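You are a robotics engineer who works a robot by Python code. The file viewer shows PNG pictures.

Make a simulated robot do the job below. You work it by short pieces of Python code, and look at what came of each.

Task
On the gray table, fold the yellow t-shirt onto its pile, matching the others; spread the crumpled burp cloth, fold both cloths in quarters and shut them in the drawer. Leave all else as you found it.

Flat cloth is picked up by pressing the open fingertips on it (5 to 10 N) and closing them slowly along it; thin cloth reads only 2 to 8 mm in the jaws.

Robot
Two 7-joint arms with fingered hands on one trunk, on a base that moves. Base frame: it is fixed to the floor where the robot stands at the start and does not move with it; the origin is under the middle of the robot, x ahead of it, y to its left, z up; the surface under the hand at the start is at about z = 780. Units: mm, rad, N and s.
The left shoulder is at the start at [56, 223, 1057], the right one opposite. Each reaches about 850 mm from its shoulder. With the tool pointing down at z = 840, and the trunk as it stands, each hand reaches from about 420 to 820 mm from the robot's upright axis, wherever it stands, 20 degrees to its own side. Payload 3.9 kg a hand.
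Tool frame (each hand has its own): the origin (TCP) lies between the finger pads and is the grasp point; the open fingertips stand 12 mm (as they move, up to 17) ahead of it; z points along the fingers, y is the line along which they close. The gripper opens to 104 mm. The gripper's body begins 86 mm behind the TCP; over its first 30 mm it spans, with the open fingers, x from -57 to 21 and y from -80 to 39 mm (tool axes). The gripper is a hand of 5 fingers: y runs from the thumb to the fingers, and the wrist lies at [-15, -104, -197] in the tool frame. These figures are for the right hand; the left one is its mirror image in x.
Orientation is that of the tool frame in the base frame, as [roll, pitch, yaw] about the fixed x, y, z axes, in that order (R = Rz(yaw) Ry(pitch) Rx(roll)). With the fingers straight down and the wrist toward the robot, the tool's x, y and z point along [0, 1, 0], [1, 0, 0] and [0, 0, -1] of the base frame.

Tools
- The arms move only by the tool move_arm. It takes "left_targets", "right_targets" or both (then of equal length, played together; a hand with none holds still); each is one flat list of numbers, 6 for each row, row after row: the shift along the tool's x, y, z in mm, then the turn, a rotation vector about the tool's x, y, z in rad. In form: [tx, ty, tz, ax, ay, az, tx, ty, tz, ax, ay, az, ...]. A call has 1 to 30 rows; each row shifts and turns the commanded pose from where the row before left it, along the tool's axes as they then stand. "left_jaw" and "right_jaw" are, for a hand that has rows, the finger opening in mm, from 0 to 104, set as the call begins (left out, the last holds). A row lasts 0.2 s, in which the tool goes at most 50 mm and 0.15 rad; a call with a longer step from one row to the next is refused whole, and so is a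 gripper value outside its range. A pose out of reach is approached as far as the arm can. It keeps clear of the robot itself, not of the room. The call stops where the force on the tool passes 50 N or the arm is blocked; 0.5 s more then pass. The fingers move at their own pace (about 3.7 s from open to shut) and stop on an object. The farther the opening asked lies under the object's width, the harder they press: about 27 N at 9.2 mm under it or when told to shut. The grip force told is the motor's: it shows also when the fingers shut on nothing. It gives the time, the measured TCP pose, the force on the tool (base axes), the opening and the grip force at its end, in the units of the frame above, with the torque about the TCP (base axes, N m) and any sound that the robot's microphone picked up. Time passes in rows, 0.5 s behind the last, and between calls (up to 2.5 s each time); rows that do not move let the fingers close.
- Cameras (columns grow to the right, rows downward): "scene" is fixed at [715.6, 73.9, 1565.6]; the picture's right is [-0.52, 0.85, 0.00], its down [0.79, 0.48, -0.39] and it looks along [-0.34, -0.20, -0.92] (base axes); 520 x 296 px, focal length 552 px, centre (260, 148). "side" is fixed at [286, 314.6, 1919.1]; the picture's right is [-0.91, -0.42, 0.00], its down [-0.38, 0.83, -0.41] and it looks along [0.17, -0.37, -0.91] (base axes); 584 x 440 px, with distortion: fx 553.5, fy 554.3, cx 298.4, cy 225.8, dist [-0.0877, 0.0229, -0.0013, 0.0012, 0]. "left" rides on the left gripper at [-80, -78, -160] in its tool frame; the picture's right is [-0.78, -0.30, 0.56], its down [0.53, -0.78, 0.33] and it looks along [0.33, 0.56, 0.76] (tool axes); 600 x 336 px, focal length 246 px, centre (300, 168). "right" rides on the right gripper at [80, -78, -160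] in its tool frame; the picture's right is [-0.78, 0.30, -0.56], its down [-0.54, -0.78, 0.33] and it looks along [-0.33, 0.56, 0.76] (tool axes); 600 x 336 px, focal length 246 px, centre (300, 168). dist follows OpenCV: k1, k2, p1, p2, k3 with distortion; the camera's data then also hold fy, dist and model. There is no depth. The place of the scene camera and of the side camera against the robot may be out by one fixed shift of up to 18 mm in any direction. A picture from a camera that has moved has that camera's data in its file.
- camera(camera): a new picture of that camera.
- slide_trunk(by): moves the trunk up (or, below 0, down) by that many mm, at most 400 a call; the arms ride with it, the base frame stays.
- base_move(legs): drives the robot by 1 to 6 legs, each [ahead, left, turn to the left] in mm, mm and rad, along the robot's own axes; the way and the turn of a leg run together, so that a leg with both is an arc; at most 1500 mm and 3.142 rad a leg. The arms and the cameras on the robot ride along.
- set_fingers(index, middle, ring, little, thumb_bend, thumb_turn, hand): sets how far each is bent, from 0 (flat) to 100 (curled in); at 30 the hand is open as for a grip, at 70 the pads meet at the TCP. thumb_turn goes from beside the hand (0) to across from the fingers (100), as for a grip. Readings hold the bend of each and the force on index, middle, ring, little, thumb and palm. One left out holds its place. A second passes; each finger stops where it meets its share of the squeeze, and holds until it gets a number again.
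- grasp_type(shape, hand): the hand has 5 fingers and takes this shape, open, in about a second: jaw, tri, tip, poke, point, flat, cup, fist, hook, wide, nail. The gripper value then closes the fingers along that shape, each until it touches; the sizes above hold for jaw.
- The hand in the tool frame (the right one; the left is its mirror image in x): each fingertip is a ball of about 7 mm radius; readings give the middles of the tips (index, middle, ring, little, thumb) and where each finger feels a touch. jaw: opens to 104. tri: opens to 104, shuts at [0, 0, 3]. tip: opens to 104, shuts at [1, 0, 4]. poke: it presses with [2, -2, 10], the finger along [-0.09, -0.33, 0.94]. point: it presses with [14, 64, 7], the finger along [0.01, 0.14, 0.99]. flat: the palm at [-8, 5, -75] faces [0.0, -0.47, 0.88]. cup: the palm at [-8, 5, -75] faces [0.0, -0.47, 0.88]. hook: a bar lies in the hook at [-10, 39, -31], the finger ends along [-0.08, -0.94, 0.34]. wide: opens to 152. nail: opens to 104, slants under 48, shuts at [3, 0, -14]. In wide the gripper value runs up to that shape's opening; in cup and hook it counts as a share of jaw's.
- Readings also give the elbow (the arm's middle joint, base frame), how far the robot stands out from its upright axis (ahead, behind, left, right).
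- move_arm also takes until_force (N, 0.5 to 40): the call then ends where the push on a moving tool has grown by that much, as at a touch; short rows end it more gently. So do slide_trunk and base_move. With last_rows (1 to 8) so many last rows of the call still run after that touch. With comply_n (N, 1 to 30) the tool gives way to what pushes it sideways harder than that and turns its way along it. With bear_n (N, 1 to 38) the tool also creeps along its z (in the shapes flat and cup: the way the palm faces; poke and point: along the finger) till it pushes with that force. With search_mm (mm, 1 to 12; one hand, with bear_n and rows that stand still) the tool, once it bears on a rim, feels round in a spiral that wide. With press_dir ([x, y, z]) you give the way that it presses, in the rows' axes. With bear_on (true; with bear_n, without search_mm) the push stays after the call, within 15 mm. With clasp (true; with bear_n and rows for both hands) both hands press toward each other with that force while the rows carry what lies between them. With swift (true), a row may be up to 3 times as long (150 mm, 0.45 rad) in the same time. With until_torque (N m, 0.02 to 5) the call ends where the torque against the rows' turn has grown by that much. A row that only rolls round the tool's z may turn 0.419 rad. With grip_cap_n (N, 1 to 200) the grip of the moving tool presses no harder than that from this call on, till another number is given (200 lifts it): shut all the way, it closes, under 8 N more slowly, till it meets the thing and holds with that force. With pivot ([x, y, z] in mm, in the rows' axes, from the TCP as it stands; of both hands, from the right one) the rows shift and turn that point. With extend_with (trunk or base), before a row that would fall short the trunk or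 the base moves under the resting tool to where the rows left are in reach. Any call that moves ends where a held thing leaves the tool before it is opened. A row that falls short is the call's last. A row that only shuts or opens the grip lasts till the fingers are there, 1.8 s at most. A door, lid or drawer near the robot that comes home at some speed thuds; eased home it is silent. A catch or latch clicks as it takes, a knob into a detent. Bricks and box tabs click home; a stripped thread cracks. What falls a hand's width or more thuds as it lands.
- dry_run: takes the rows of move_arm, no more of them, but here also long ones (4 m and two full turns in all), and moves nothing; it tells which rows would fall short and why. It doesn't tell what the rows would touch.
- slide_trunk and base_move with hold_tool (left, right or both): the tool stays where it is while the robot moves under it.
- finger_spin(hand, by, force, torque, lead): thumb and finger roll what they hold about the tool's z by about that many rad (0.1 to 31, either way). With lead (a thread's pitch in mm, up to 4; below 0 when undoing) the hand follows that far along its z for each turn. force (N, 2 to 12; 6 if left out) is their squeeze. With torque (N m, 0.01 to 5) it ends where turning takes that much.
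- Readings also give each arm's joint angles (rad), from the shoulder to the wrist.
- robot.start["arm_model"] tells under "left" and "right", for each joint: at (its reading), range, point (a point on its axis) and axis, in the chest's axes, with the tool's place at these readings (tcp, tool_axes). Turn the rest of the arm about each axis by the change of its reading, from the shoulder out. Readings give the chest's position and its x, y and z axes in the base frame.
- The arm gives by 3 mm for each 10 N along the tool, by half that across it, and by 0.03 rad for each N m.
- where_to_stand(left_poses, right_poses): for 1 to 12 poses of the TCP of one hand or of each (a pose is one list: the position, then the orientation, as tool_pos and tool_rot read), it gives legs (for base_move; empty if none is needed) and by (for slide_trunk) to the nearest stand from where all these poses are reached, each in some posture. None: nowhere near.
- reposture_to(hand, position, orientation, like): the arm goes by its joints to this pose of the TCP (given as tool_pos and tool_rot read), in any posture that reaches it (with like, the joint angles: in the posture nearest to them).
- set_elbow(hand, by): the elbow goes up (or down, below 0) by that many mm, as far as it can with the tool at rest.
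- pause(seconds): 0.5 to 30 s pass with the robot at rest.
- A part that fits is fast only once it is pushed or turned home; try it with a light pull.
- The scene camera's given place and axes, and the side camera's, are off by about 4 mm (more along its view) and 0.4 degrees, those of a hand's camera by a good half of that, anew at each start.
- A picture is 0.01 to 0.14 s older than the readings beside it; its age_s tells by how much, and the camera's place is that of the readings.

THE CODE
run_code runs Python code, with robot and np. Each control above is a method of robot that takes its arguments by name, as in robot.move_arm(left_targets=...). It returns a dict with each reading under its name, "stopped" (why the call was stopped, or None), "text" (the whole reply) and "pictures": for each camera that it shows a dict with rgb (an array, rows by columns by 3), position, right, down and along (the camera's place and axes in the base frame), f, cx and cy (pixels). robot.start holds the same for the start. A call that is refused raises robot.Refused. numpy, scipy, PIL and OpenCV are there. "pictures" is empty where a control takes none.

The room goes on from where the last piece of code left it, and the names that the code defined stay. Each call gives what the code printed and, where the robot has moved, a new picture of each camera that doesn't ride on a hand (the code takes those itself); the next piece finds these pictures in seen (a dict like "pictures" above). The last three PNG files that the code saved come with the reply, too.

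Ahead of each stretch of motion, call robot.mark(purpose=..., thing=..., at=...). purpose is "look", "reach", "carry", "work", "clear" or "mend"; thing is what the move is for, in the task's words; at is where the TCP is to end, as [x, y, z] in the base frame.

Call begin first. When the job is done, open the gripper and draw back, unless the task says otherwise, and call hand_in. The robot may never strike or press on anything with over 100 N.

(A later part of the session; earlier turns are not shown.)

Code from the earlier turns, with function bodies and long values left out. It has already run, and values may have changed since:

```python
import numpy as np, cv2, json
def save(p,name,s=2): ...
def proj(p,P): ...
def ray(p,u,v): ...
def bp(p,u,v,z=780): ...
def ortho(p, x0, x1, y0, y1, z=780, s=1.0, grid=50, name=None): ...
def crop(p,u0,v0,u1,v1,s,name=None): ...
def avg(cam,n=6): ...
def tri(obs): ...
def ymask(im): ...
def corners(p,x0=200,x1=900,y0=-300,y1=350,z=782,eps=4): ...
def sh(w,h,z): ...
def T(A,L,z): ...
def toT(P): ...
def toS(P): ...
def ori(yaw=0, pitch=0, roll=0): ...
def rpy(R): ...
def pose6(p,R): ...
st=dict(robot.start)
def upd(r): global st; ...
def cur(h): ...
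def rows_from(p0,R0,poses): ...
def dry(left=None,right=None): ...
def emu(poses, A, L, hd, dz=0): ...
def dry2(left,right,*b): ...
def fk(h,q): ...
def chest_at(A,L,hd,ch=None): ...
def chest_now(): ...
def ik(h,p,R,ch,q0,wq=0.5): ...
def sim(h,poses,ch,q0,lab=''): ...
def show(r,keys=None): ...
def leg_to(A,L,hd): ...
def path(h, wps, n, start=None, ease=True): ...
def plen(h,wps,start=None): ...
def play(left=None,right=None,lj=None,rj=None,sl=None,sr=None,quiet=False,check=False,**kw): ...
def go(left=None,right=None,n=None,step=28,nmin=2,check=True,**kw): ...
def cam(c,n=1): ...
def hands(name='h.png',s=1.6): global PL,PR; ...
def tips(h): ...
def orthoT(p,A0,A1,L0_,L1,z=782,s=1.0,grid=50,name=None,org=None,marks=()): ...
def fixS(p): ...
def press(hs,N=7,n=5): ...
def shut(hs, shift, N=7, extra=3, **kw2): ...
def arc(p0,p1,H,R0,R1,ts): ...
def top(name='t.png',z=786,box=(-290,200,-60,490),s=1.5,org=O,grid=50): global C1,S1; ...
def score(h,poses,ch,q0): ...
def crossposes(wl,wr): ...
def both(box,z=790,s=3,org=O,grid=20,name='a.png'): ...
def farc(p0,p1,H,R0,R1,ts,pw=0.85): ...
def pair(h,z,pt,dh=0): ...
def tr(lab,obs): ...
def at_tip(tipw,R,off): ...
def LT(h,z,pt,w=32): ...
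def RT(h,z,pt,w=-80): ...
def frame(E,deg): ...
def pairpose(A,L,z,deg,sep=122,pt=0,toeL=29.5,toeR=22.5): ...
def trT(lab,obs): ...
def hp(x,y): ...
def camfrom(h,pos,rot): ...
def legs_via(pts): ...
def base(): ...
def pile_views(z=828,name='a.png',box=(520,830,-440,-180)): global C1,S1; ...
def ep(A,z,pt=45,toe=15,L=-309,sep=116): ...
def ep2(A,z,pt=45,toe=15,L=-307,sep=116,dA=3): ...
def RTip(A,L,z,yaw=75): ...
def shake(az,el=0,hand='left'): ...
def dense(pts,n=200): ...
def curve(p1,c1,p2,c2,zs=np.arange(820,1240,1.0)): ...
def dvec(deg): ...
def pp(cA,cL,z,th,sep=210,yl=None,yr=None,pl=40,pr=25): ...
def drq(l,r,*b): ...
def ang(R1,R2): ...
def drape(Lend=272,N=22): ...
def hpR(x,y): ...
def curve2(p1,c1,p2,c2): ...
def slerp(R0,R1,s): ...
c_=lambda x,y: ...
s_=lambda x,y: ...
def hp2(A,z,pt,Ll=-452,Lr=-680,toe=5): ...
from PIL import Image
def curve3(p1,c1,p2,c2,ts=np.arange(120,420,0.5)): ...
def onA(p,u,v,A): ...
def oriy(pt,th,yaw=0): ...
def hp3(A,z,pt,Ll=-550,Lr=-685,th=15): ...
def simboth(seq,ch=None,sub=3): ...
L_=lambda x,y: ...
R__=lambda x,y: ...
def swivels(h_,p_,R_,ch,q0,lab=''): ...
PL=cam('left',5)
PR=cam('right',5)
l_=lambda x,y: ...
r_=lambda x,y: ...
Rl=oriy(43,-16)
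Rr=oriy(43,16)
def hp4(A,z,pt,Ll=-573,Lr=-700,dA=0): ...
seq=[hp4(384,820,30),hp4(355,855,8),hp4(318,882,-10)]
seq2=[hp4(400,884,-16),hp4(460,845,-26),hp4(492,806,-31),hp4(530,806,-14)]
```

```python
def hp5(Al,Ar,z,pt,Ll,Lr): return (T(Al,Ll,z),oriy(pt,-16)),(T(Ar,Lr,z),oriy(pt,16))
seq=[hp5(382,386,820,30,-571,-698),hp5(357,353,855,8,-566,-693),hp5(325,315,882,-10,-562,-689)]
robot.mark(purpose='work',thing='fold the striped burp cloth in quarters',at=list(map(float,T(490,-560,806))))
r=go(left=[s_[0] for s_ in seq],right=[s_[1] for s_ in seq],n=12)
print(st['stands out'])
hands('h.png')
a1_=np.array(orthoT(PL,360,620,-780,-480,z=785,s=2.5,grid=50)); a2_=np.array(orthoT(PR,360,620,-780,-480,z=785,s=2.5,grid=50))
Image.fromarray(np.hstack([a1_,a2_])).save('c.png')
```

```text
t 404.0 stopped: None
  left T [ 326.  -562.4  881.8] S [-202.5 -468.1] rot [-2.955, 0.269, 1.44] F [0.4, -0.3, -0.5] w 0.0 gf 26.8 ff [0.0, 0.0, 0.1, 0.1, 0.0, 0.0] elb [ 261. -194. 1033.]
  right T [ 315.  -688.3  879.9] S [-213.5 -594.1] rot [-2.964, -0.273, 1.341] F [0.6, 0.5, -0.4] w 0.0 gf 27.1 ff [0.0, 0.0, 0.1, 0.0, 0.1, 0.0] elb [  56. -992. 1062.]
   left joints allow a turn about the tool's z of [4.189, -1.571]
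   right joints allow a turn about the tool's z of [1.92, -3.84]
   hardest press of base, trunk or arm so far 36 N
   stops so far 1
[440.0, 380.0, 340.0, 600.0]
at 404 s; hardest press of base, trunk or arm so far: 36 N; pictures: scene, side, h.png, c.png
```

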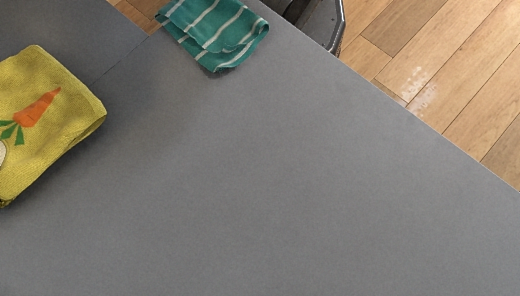

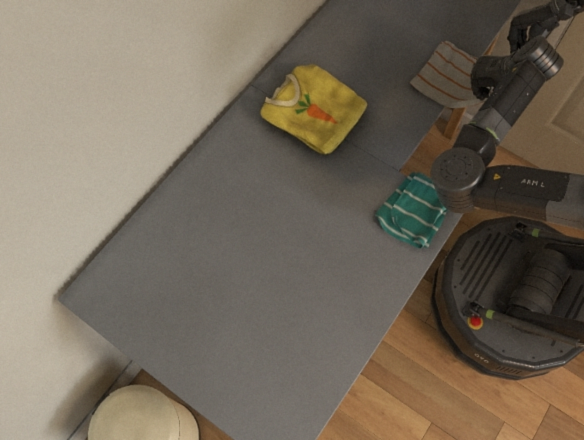

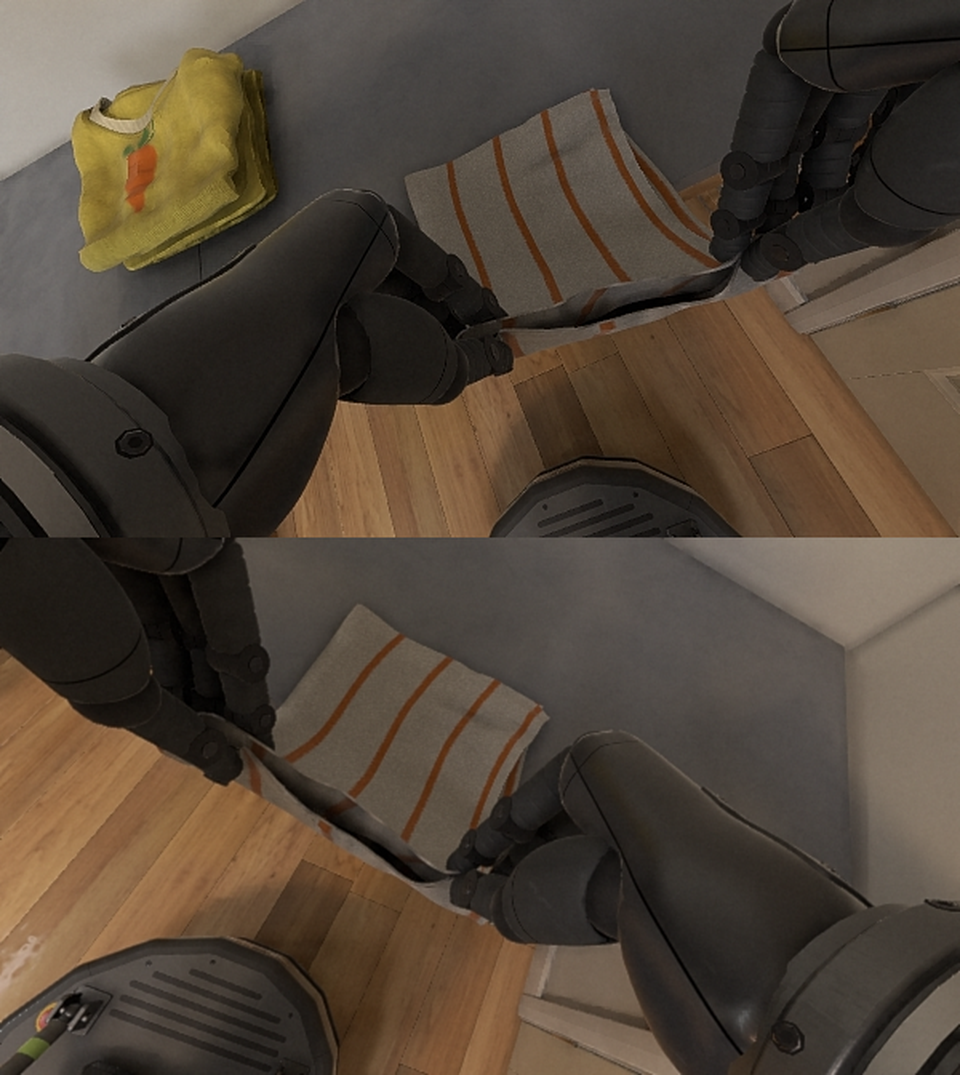

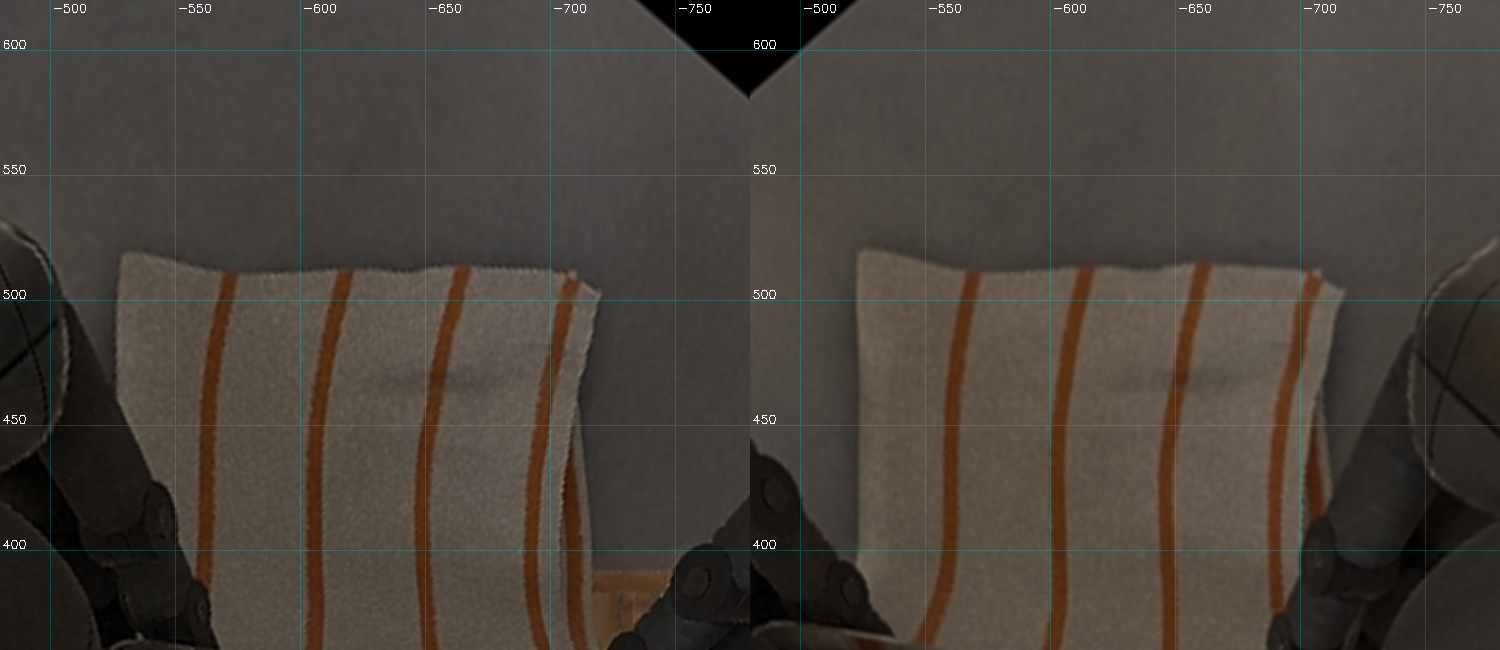

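```python
seq=[hp5(385,385,887,-15,-560,-689),hp5(432,436,872,-22,-559,-689),hp5(467,474,836,-28,-558,-689),hp5(486,495,807,-32,-558,-689)]
r=go(left=[s_[0] for s_ in seq],right=[s_[1] for s_ in seq],n=13)
hands('h.png')
a1_=np.array(orthoT(PL,330,590,-780,-480,z=788,s=2.5,grid=50)); a2_=np.array(orthoT(PR,330,590,-780,-480,z=788,s=2.5,grid=50))
Image.fromarray(np.hstack([a1_,a2_])).save('c.png')
S1=fixS(cam('side',4)); orthoT(S1,330,590,-780,-480,z=788,s=2.5,grid=50,name='a.png')
```

```text
t 407.0 stopped: None
  left T [ 486.4 -559.   807. ] S [ -42.1 -464.8] rot [-2.564, 0.242, 1.533] F [-0.1, -2.4, 0.1] w 0.0 gf 26.8 ff [0.0, 0.1, 0.0, 0.0, 0.0, 0.0] elb [ 271. -284. 1054.]
  right T [ 495.  -689.   805.9] S [ -33.6 -594.8] rot [-2.561, -0.237, 1.235] F [0.3, 2.4, 0.1] w 0.0 gf 26.5 ff [0.1, 0.1, 0.1, 0.0, 0.0, 0.0] elb [ 215. -852. 1024.]
   left joints allow a turn about the tool's z of [1.047, -0.524]
   right joints allow a turn about the tool's z of [1.222, -0.873]
   hardest press of base, trunk or arm so far 36 N
   stops so far 1
at 407 s; hardest press of base, trunk or arm so far: 36 N; pictures: scene, side, h.png, c.png, a.png
```

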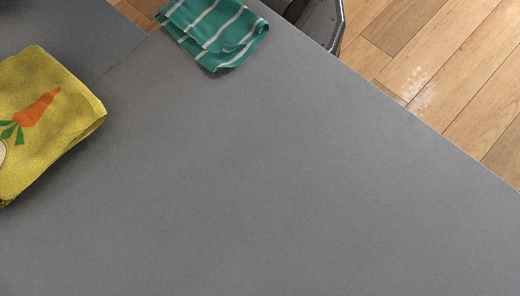

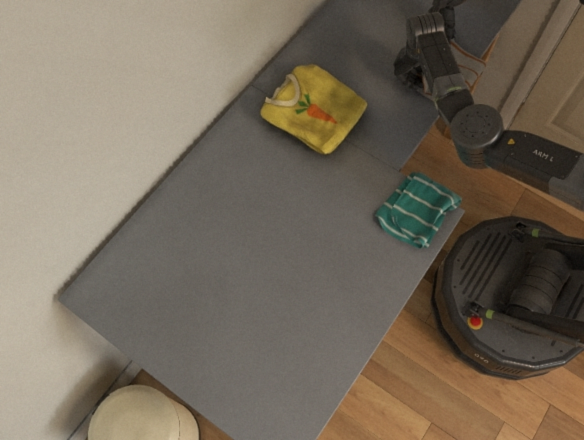

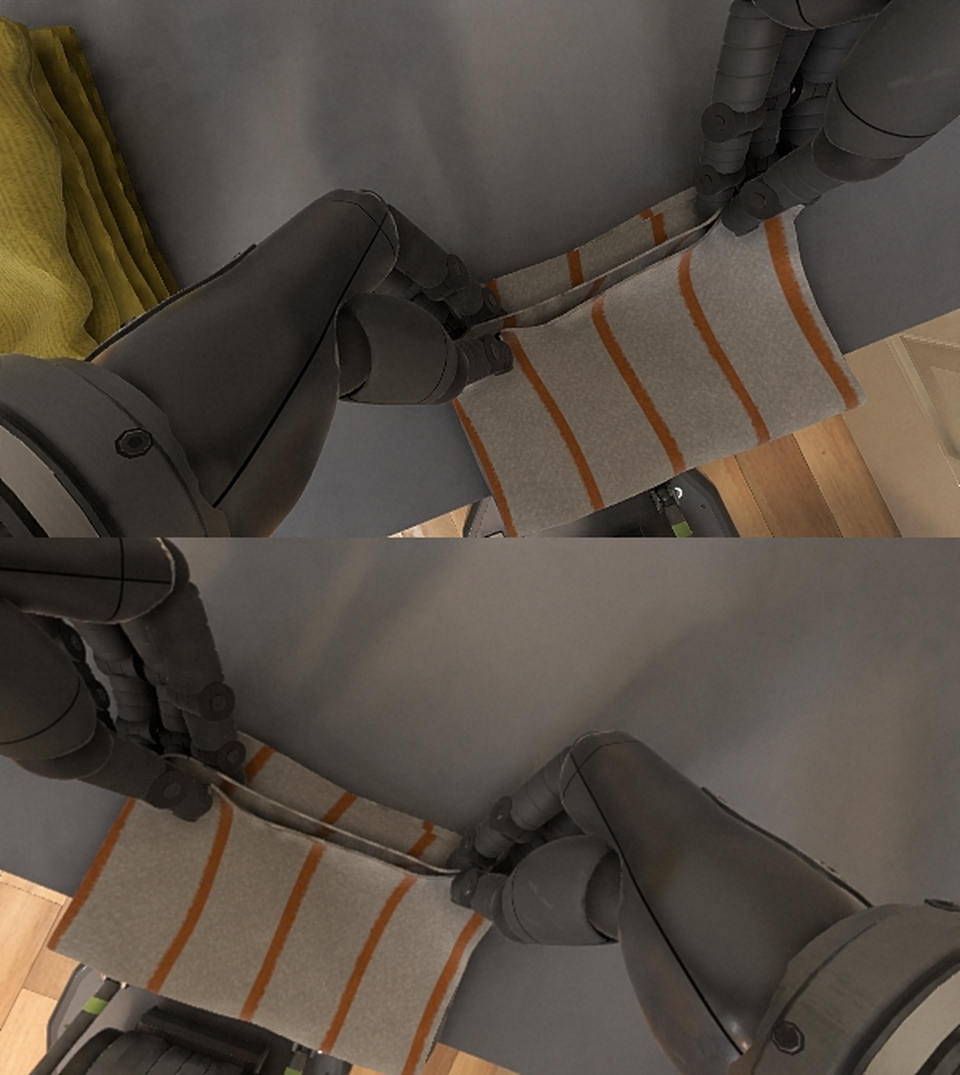

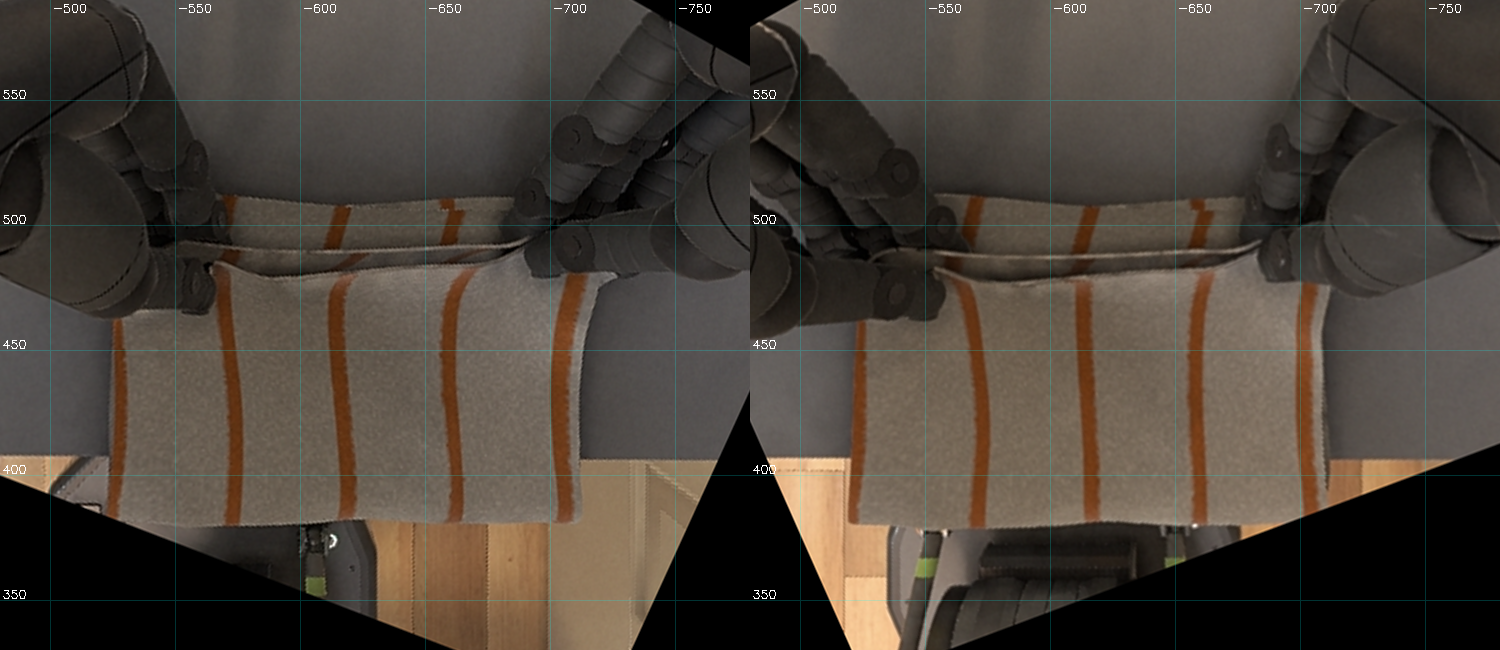

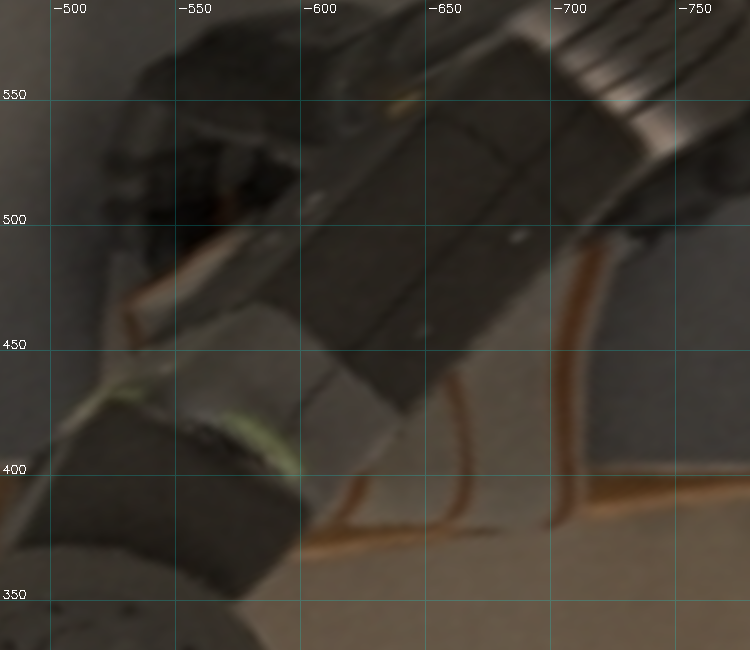

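```python
al=toT(cur('left')[0]); ar=toT(cur('right')[0]); 
ds=[(1,0,0),(3,0,1),(8,0,1),(15,0,0),(23,0,-1),(31,0,-1),(37,0,2),(39,0,15),(36,0,35),(28,0,54)]
pts=[-32,-31,-29,-26,-22,-18,-15,-12,-9,-6]
robot.mark(purpose='clear',thing='striped burp cloth',at=list(map(float,T(*(al+ds[-1])))))
Ls=[(T(*(al+np.array(d_))),oriy(p_,-16)) for d_,p_ in zip(ds,pts)]
Rs=[(T(*(ar+np.array(d_)*[0.85,1,1])),oriy(p_,16)) for d_,p_ in zip(ds,pts)]
r=play(left=Ls,right=Rs,lj=16,rj=16,check=True)
hands('h.png')
a1_=np.array(orthoT(PL,330,590,-780,-480,z=788,s=2.5,grid=50)); a2_=np.array(orthoT(PR,330,590,-780,-480,z=788,s=2.5,grid=50))
Image.fromarray(np.hstack([a1_,a2_])).save('c.png')
```

```text
t 410.1 stopped: None
  left T [ 513.8 -558.5  861.3] S [ -14.7 -464.3] rot [-3.038, 0.274, 1.417] F [0.2, -0.2, -0.7] w 17.2 gf 0.1 ff [0.0, 0.1, 0.0, 0.0, 0.0, 0.0] elb [ 279. -225. 1071.]
  right T [ 517.9 -689.5  860.3] S [ -10.6 -595.2] rot [-3.031, -0.276, 1.357] F [0.4, 0.1, -0.1] w 16.9 gf 0.2 ff [0.0, 0.0, 0.0, 0.0, 0.0, 0.0] elb [ 171. -907. 1023.]
   left joints allow a turn about the tool's z of [1.571, -1.047]
   right joints allow a turn about the tool's z of [2.094, -1.571]
   hardest press of base, trunk or arm so far 36 N
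   stops so far 1
at 410 s; hardest press of base, trunk or arm so far: 36 N; pictures: scene, side, h.png, c.png
```

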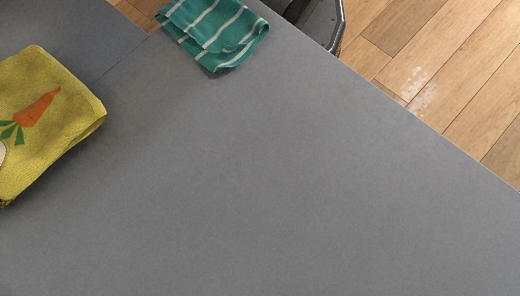

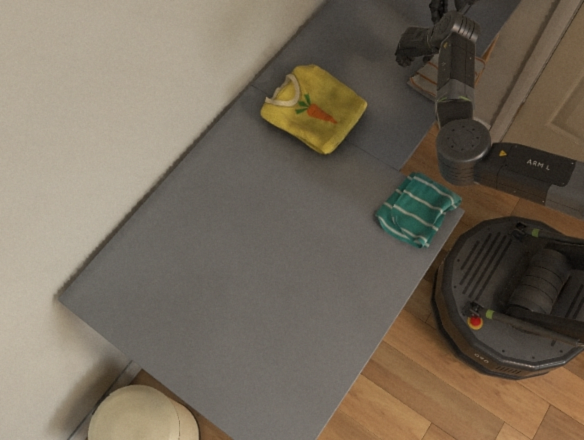

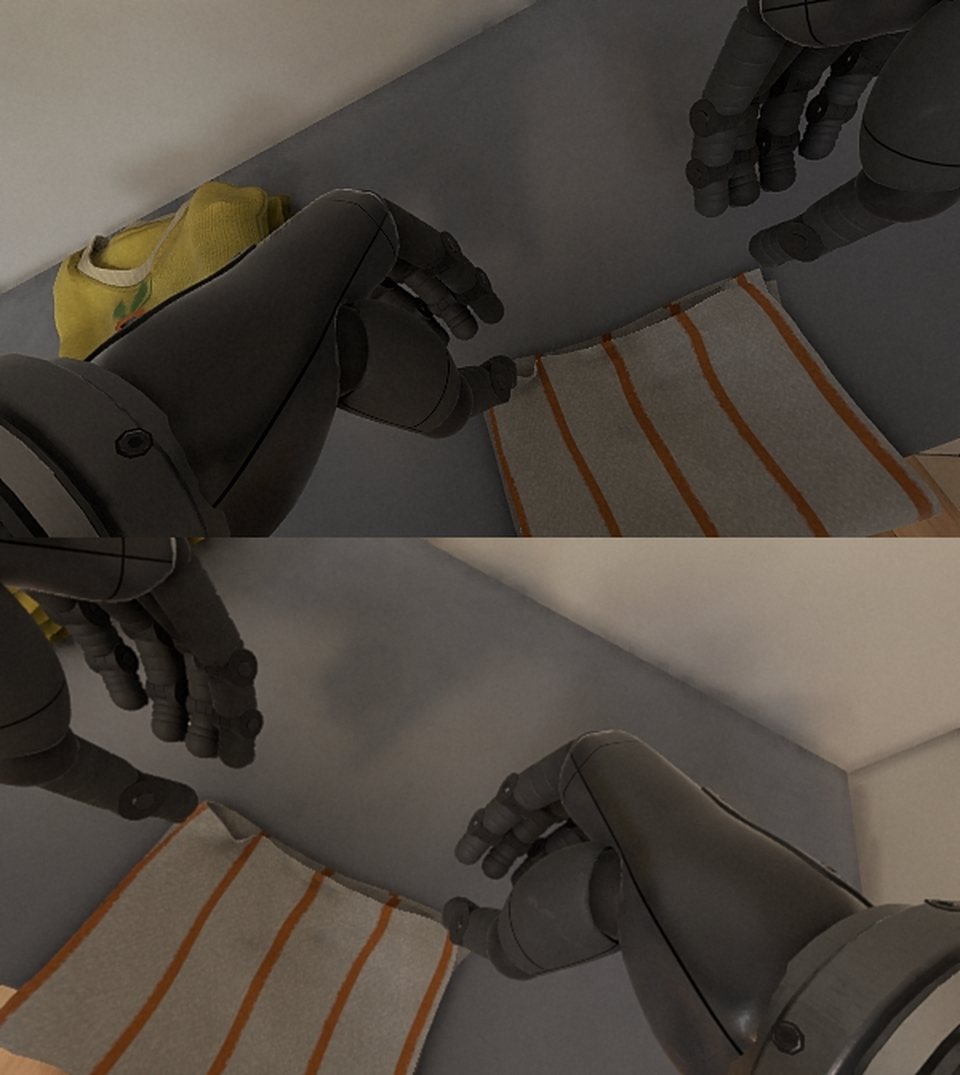

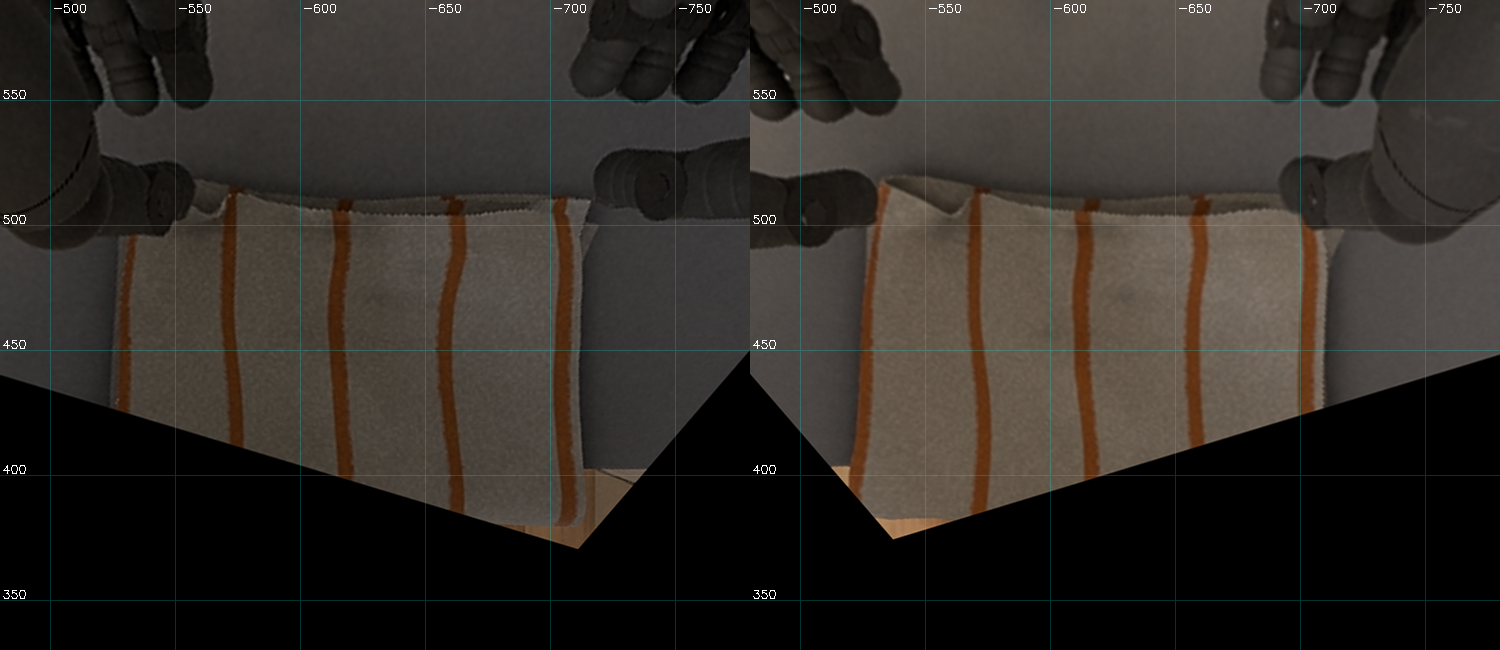

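```python
def chest_shift(A,L,dz):
    # chest pose if the base stood at (A,L) and the trunk were moved by dz from now (it bows 0.34 mm forward per mm down)
    c=chest_now(); b=base()
    return (c[0]+T(A-b[0]-0.34*dz,L-b[1],dz)-T(0,0,0),c[1])
def simh(h_,poses,ch,q_=None,start=None,sub=4):
    q_=np.array(st[h_+'_joint angles']) if q_ is None else q_
    prev=start or poses[0]
    for s_ in poses:
        for j in range(1,sub+1):
            f_=j/sub; p_=prev[0]+(s_[0]-prev[0])*f_; R_=slerp(prev[1],s_[1],f_)
            q_,e_,a_,pts_=ik(h_,p_,R_,ch,q_)
        prev=s_
        print('  ',h_[0],np.round(toT(p_)),'q',np.round(q_,2),'err %.0f %.2f'%(e_,a_),'elb',np.round(toT(pts_[3])),'wr',np.round(toT(pts_[5])))
    return q_
Rh=ori(0,78)
for A_,dz in [(-250,-100),(-250,-200),(-300,-200)]:
    ch=chest_shift(A_,-490,dz); print(A_,dz)
    sh_=T(A_-base()[0]-0.34*dz,-490-base()[1],dz)-T(0,0,0)
    p0_=(cur('right')[0]+sh_,cur('right')[1])
    poses=[(T(310,-684,800),ori(0,35)),(T(330,-684,712),Rh),(T(388,-684,710),Rh),(T(250,-684,710),Rh),(T(128,-684,710),Rh)]
    simh('right',poses,ch,start=p0_)
    d_=robot.dry_run(right_targets=[0]*6) if False else None
    print(drq([cur('left')]*5,[(p_-sh_,R_) for p_,R_ in poses]))
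```

```text
-250 -100
   r [ 310. -684.  800.] q [ 0.62  0.85 -0.95  2.12 -0.19 -1.1   1.26] err 0 0.00 elb [ -60. -948.  877.] wr [ 111. -699.  902.]
   r [ 330. -684.  712.] q [ 0.37  0.55 -1.02  1.37 -1.78 -1.12  2.4 ] err 0 0.00 elb [ -92. -869.  792.] wr [ 115. -699.  651.]
   r [ 388. -684.  710.] q [ 0.5   0.46 -1.03  1.14 -1.8  -1.07  2.51] err 0 0.00 elb [ -51. -841.  795.] wr [ 173. -699.  649.]
   r [ 250. -684.  710.] q [ 0.2   0.65 -1.04  1.58 -1.81 -1.22  2.31] err 0 0.00 elb [-143. -896.  795.] wr [  35. -699.  649.]
   r [ 128. -684.  710.] q [-0.05  0.76 -1.1   1.79 -1.93 -1.41  2.23] err 0 0.00 elb [-208. -924.  812.] wr [ -87. -699.  649.]
() every row is in reach
-250 -200
   r [ 310. -684.  800.] q [ 0.84  0.95 -0.93  2.36  0.08 -1.34  1.19] err 0 0.00 elb [  -6. -968.  826.] wr [ 111. -699.  902.]
   r [ 330. -684.  712.] q [ 0.4   0.77 -1.07  1.84 -1.51 -1.13  2.08] err 0 0.00 elb [ -66. -928.  733.] wr [ 115. -699.  651.]
   r [ 388. -684.  710.] q [ 0.51  0.69 -1.06  1.65 -1.5  -1.05  2.15] err 0 0.00 elb [ -32. -906.  730.] wr [ 173. -699.  649.]
   r [ 250. -684.  710.] q [ 0.24  0.87 -1.12  2.02 -1.6  -1.26  2.02] err 0 0.00 elb [-108. -950.  741.] wr [  35. -699.  649.]
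   r [ 128. -684.  710.] q [-0.01  0.97 -1.24  2.2  -1.84 -1.47  1.96] err 0 0.00 elb [-164. -970.  759.] wr [ -87. -699.  649.]
() every row is in reach
-300 -200
   r [ 310. -684.  800.] q [ 0.9   0.87 -0.93  2.18  0.11 -1.25  1.14] err 0 0.00 elb [ -34. -953.  823.] wr [ 111. -699.  902.]
   r [ 330. -684.  712.] q [ 0.45  0.68 -0.99  1.69 -1.53 -1.01  2.13] err 0 0.00 elb [ -95. -905.  722.] wr [ 115. -699.  651.]
   r [ 388. -684.  710.] q [ 0.57  0.59 -1.    1.47 -1.55 -0.94  2.23] err 0 0.00 elb [ -58. -880.  723.] wr [ 173. -699.  649.]
   r [ 250. -684.  710.] q [ 0.28  0.79 -1.01  1.91 -1.57 -1.13  2.06] err 0 0.00 elb [-143. -931.  727.] wr [  35. -699.  649.]
   r [ 128. -684.  710.] q [ 0.02  0.91 -1.1   2.15 -1.75 -1.34  1.99] err 0 0.00 elb [-205. -960.  747.] wr [ -87. -699.  649.]
() every row is in reach
at 410 s; hardest press of base, trunk or arm so far: 36 N; pictures: scene, side
```

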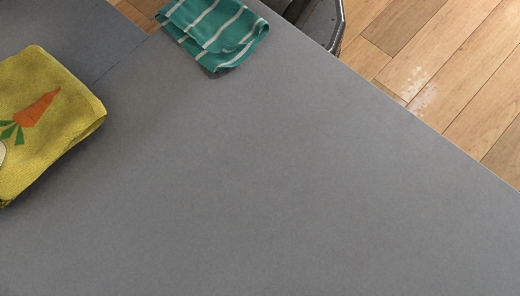

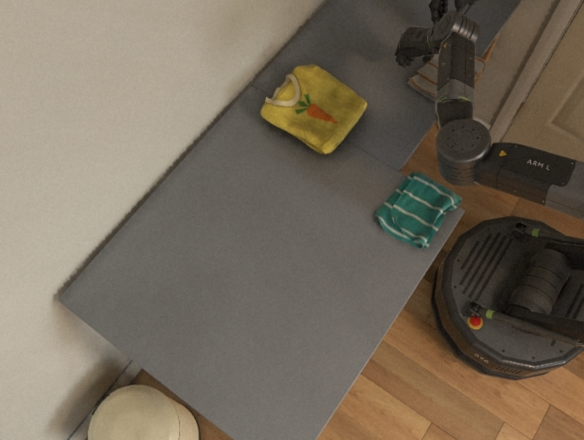

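```python
robot.mark(purpose='reach',thing='drawer handle',at=list(map(float,T(388,-678,710))))
lg=legs_via([(-250,-488,0)]); r=robot.base_move(legs=lg); upd(r); print(base(), r['stopped'])
r=robot.slide_trunk(by=-100,hold_tool='both'); upd(r); print(r['stopped'],toT(np.array(st['chest position'])))
Rh=ori(0,78)
Rw=[(T(305,-692,800),ori(0,35)),(T(305,-680,735),ori(0,66)),(T(338,-678,711),Rh)]
Lw=[(T(300,-520,860),oriy(25,-10))]
q_=simh('right',Rw,chest_now(),start=cur('right')); q_=simh('left',Lw,chest_now(),start=cur('left'))
r=go(left=Lw,right=Rw,rj=26,lj=60)
print(st['stands out'])
hands('h.png')
```

```text
[-250.7 -484.2    0.4] None
the arm was blocked (the scanner: something stands in the trunk's way); the commanded pose is now the measured one [-255.97 -487.92 1131.8 ]
   r [ 305. -692.  800.] q [ 0.53  0.78 -0.91  1.91 -0.34 -0.92  1.32] err 0 0.00 elb [ -99. -930.  915.] wr [ 106. -707.  902.]
   r [ 305. -680.  735.] q [ 0.32  0.53 -0.91  1.4  -1.68 -0.91  2.3 ] err 0 0.00 elb [-135. -862.  849.] wr [  82. -695.  720.]
   r [ 338. -678.  711.] q [ 0.48  0.33 -1.02  0.87 -1.96 -1.19  2.69] err 0 0.00 elb [ -83. -801.  844.] wr [ 123. -693.  650.]
   l [ 300. -520.  860.] q [ 1.34  0.34 -1.66  1.79  0.13 -1.3   1.75] err 0 0.00 elb [  81. -174. 1033.] wr [ 124. -471.  990.]
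t 419.8 stopped: None
  left T [ 300.4 -518.9  858.9] S [-228.1 -424.7] rot [2.699, 0.156, 1.314] F [0.1, -0.1, -0.5] w 58.8 gf 0.1 ff [0.1, 0.1, 0.1, 0.1, 0.0, 0.0] elb [  79. -173. 1028.]
  right T [ 337.6 -677.5  709.9] S [-190.9 -583.3] rot [1.785, -0.001, 1.388] F [-0.9, 1.3, 0.7] w 25.5 gf 0.1 ff [0.0, 0.1, 0.0, 0.0, 0.0, 0.0] elb [ -85. -801.  843.]
   left joints allow a turn about the tool's z of [4.189, -1.92]
   right joints allow a turn about the tool's z of [0.698, -4.887]
   hardest press of base, trunk or arm so far 36 N
   stops so far 2
[610.0, 400.0, 370.0, 390.0]
at 420 s; hardest press of base, trunk or arm so far: 36 N; pictures: scene, side, h.png
```

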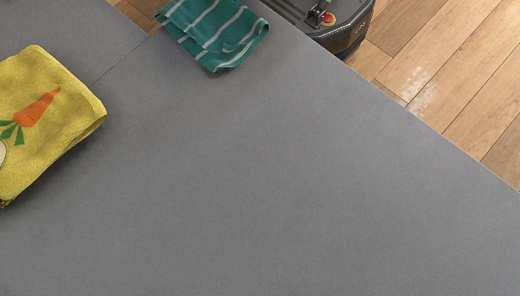

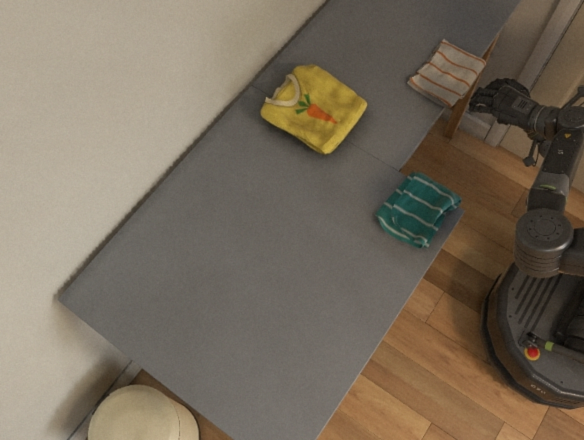

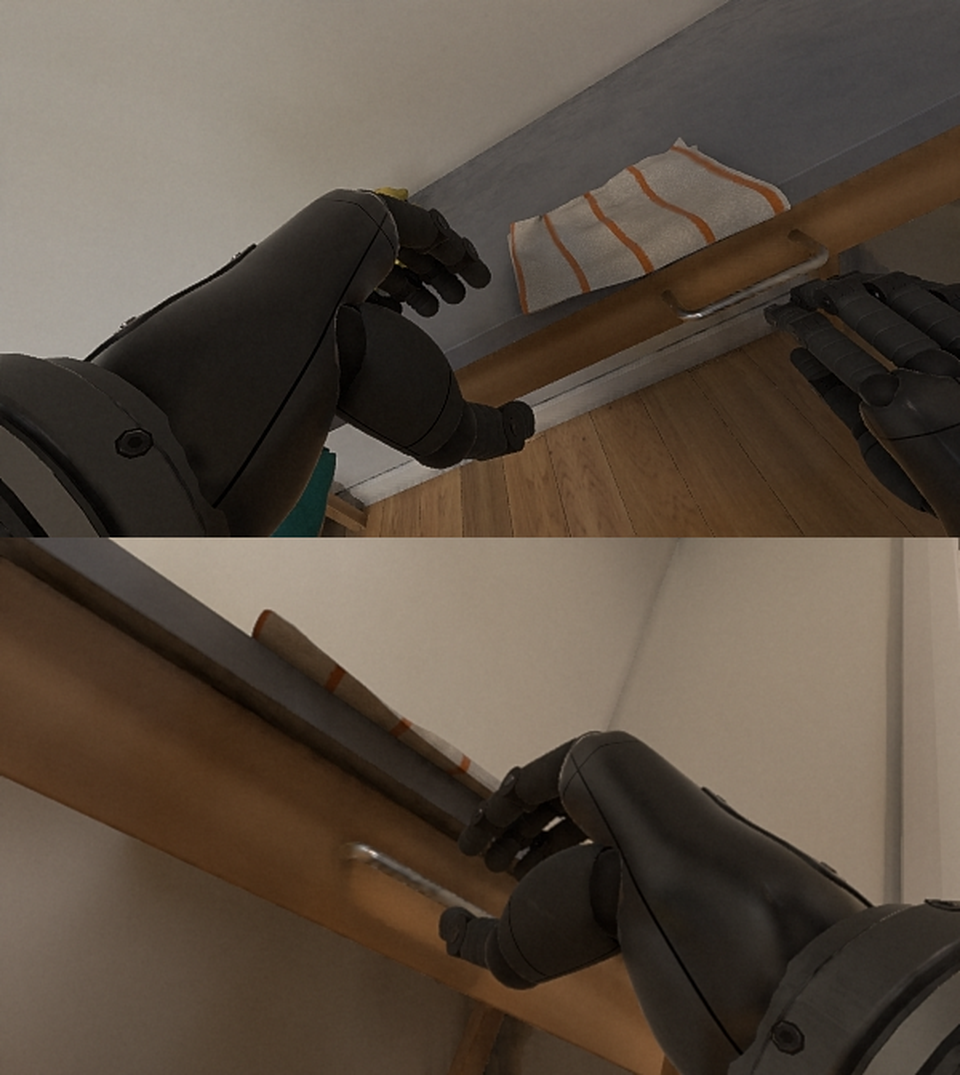

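```python
PL=cam('left',5); PR=cam('right',5)
crop(PL,400,125,540,215,8,'a.png'); crop(PR,195,165,335,275,8,'b.png')
poses=[(T(388,-678,710),Rh),(T(250,-678,710),Rh),(T(128,-678,710),Rh),(T(90,-678,710),Rh)]
for A_ in (-250,-210):
    print(drq([cur('left')]*4,poses,A_,-484,0.4))
simh('right',poses,chest_shift(-210,-484,0),start=(cur('right')[0]+T(40,0,0)-T(0,0,0),Rh))
```

```text
(-250, -484, 0.4) every row is in reach
(-210, -484, 0.4) every row is in reach
   r [ 388. -678.  710.] q [ 0.51  0.31 -1.02  0.81 -1.97 -1.19  2.72] err 0 0.00 elb [ -35. -792.  845.] wr [ 173. -693.  649.]
   r [ 250. -678.  710.] q [ 0.18  0.51 -1.01  1.3  -1.97 -1.29  2.49] err 0 0.00 elb [-137. -856.  838.] wr [  35. -693.  649.]
   r [ 128. -678.  710.] q [-0.07  0.61 -1.05  1.5  -2.04 -1.46  2.4 ] err 0 0.00 elb [-207. -883.  852.] wr [ -87. -693.  649.]
   r [  90. -678.  710.] q [-0.13  0.63 -1.08  1.53 -2.08 -1.53  2.38] err 0 0.00 elb [-226. -888.  857.] wr [-125. -693.  649.]
at 420 s; hardest press of base, trunk or arm so far: 36 N; pictures: scene, side, a.png, b.png
```

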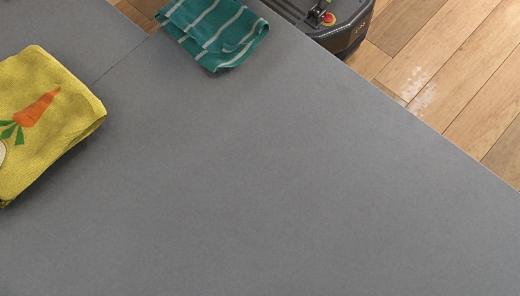

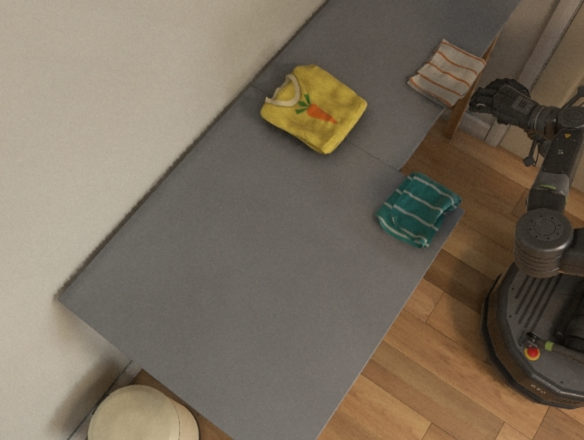

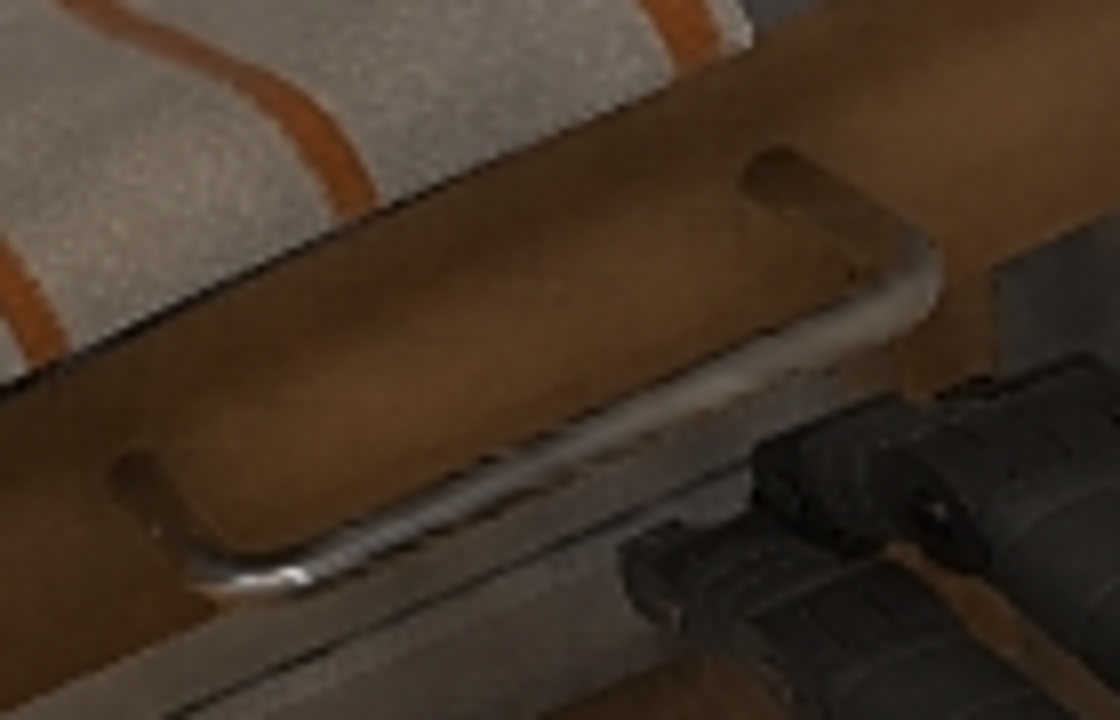

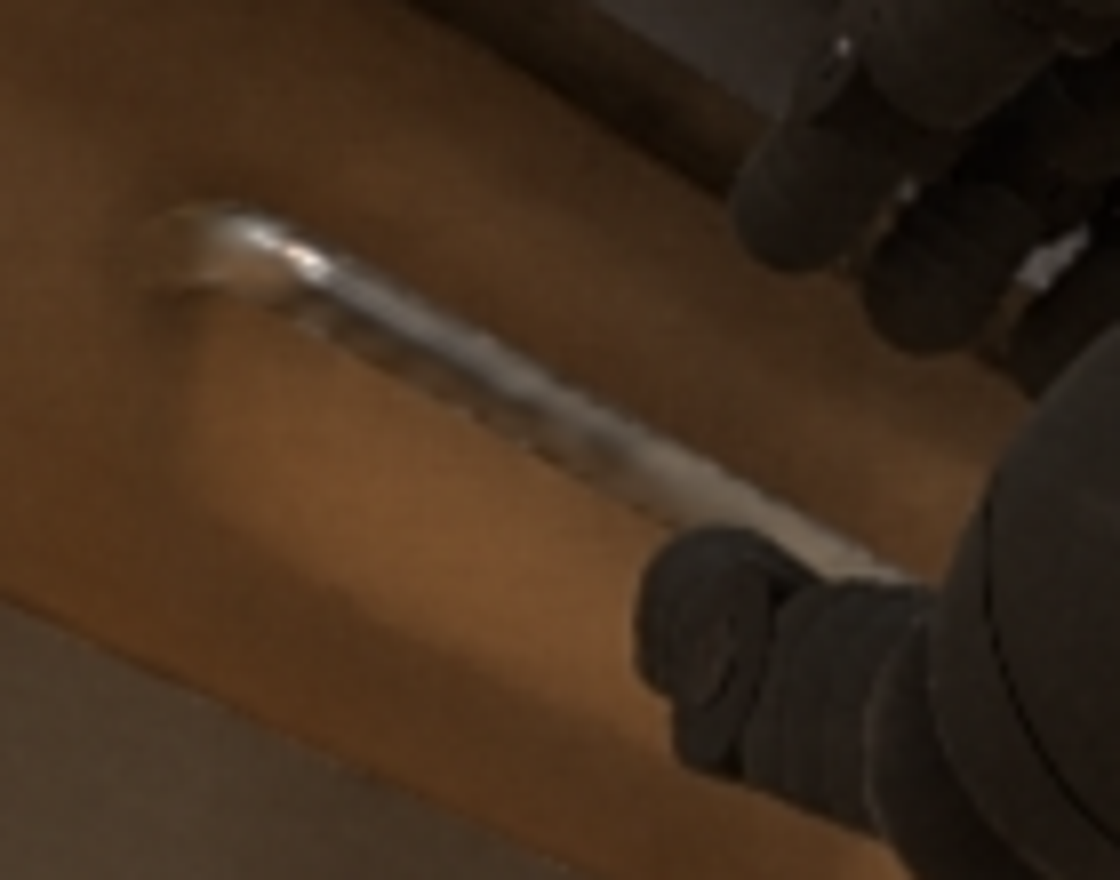

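```python
l_=lambda x,y:(PL,400+x/8,125+y/8); r_=lambda x,y:(PR,195+x/8,165+y/8)
def ray(p,u,v):
    o=toT(np.array(p['position'])); d=np.array(p['along'])+(u-p['cx'])/p['f']*np.array(p['right'])+(v-p['cy'])/p['f']*np.array(p['down']); d=toT(d)-toT(np.zeros(3)); return o,d/np.linalg.norm(d)
def plane(a,b):
    o,d1=ray(*a); _,d2=ray(*b); n=np.cross(d1,d2); n/=np.linalg.norm(n); return n,n@o
n1,c1_=plane(l_(350,552),l_(850,330)); n2,c2_=plane(r_(350,310),r_(700,500))
for L0_ in (-640,-680,-720):
    print(L0_,np.linalg.solve([[n1[0],n1[2]],[n2[0],n2[2]]],[c1_-n1[1]*L0_,c2_-n2[1]*L0_]))
trT('left root',[l_(135,478),r_(175,250)])
print(onA(*l_(775,175),410),onA(*l_(135,478),410))
print([toT(t) for t in tips('right')])
```

```text
-640 [392.34 703.74]
-680 [391.24 704.22]
-720 [390.14 704.7 ]
Traceback (most recent call last):
  File "code172", line 9, in <module>
    trT('left root',[l_(135,478),r_(175,250)])
    ~~~^^^^^^^^^^^^^^^^^^^^^^^^^^^^^^^^^^^^^^^
  File "code44", line 3, in trT
    X,e=tri(obs); print(lab,toT(X).round(1),e); return X
        ~~~^^^^^
  File "code4", line 5, in tri
    d=ray(p,u,v);M=np.eye(3)-np.outer(d,d);A+=M;b+=M@p['position']
                   ~~~~~~~~~^~~~~~~~~~~~~~
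ValueError: operands could not be broadcast together with shapes (3,3) (6,6)
at 420 s; hardest press of base, trunk or arm so far: 36 N; pictures: none, as the robot has not moved
```

```python
import cv2
rayT=ray
def plane(a,b):
    o,d1=rayT(*a); _,d2=rayT(*b); n=np.cross(d1,d2); n/=np.linalg.norm(n); return n,n@o
def ray(p,u,v):
    if p.get('dist') is not None:
        K=np.array([[p.get('fx',p['f']),0,p['cx']],[0,p.get('fy',p['f']),p['cy']],[0,0,1.]])
        x,y=cv2.undistortPoints(np.array([[[u,v]]],float),K,np.array(p['dist'],float)).ravel()
    else: x,y=(u-p['cx'])/p['f'],(v-p['cy'])/p['f']
    d=np.array(p['along'])+x*np.array(p['right'])+y*np.array(p['down']); return d/np.linalg.norm(d)
P_=T(450,-600,783); print(toT(bp(S1,*np.array(proj(S1,P_)).ravel()[:2],z=783)))
trT('left root',[l_(135,478),r_(175,250)])
print(onA(*l_(775,175),418),onA(*l_(135,478),418))
print([toT(t) for t in tips('right')])
trT('packet closed corner',[(PL,526/1.6,313/1.6),(PR,268/1.6,(610-537.6)/1.6)])
trT('drawer front bottom',[(PR,0,(775-537.6)/1.6),(PL,300,256)]) if False else None
```

```text
[ 450.01 -599.89  783.  ]
left root [ 425.9 -632.5  705.1] [[-1.1, 0.5], [1.5, 0.6]]
[ 418.   -741.04  712.49] [ 418.   -632.29  713.05]
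[array([ 345.56, -671.93,  728.54]), array([ 346.13, -688.83,  728.3 ]), array([ 342.01, -704.64,  730.  ]), array([ 330.87, -719.15,  734.25]), array([ 335.94, -677.8 ,  689.49])]
packet closed corner [ 387.8 -524.9  790.6] [[-1.1, 1.0], [2.0, 1.5]]
at 420 s; hardest press of base, trunk or arm so far: 36 N; pictures: none, as the robot has not moved
```

```python
robot.mark(purpose='reach',thing='drawer handle',at=list(map(float,T(397,-678,705))))
r=robot.base_move(legs=[[25,0,0]]); upd(r); print(base(), r['stopped'])
r=go(right=[(T(375,-678,705),Rh),(T(397,-678,705),Rh)],n=5,until_force=6)
hands('h.png')
print([toT(t) for t in tips('right')])
```

```text
[-226.4 -486.2    0.1] None
t 423.9 stopped: None
  left T [ 325.1 -519.4  858.4] S [-203.4 -425.1] rot [2.699, 0.156, 1.316] F [0.1, -0.1, -0.6] w 58.8 gf 0.0 ff [0.1, 0.1, 0.0, 0.0, 0.1, 0.0] elb [ 104. -173. 1027.]
  right T [ 398.3 -678.8  704.4] S [-130.3 -584.5] rot [1.782, 0.0, 1.388] F [-1.2, 1.6, 0.5] w 25.5 gf 0.0 ff [0.0, 0.0, 0.1, 0.0, 0.0, 0.0] elb [ -26. -768.  853.]
   right joints allow a turn about the tool's z of [0.349, -4.887]
   hardest press of base, trunk or arm so far 36 N
   stops so far 2
[array([ 406.15, -673.18,  723.06]), array([ 406.73, -690.08,  722.84]), array([ 402.6 , -705.89,  724.54]), array([ 391.45, -720.39,  728.78]), array([ 396.65, -679.09,  683.99])]
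at 424 s; hardest press of base, trunk or arm so far: 36 N; pictures: scene, side, h.png
```

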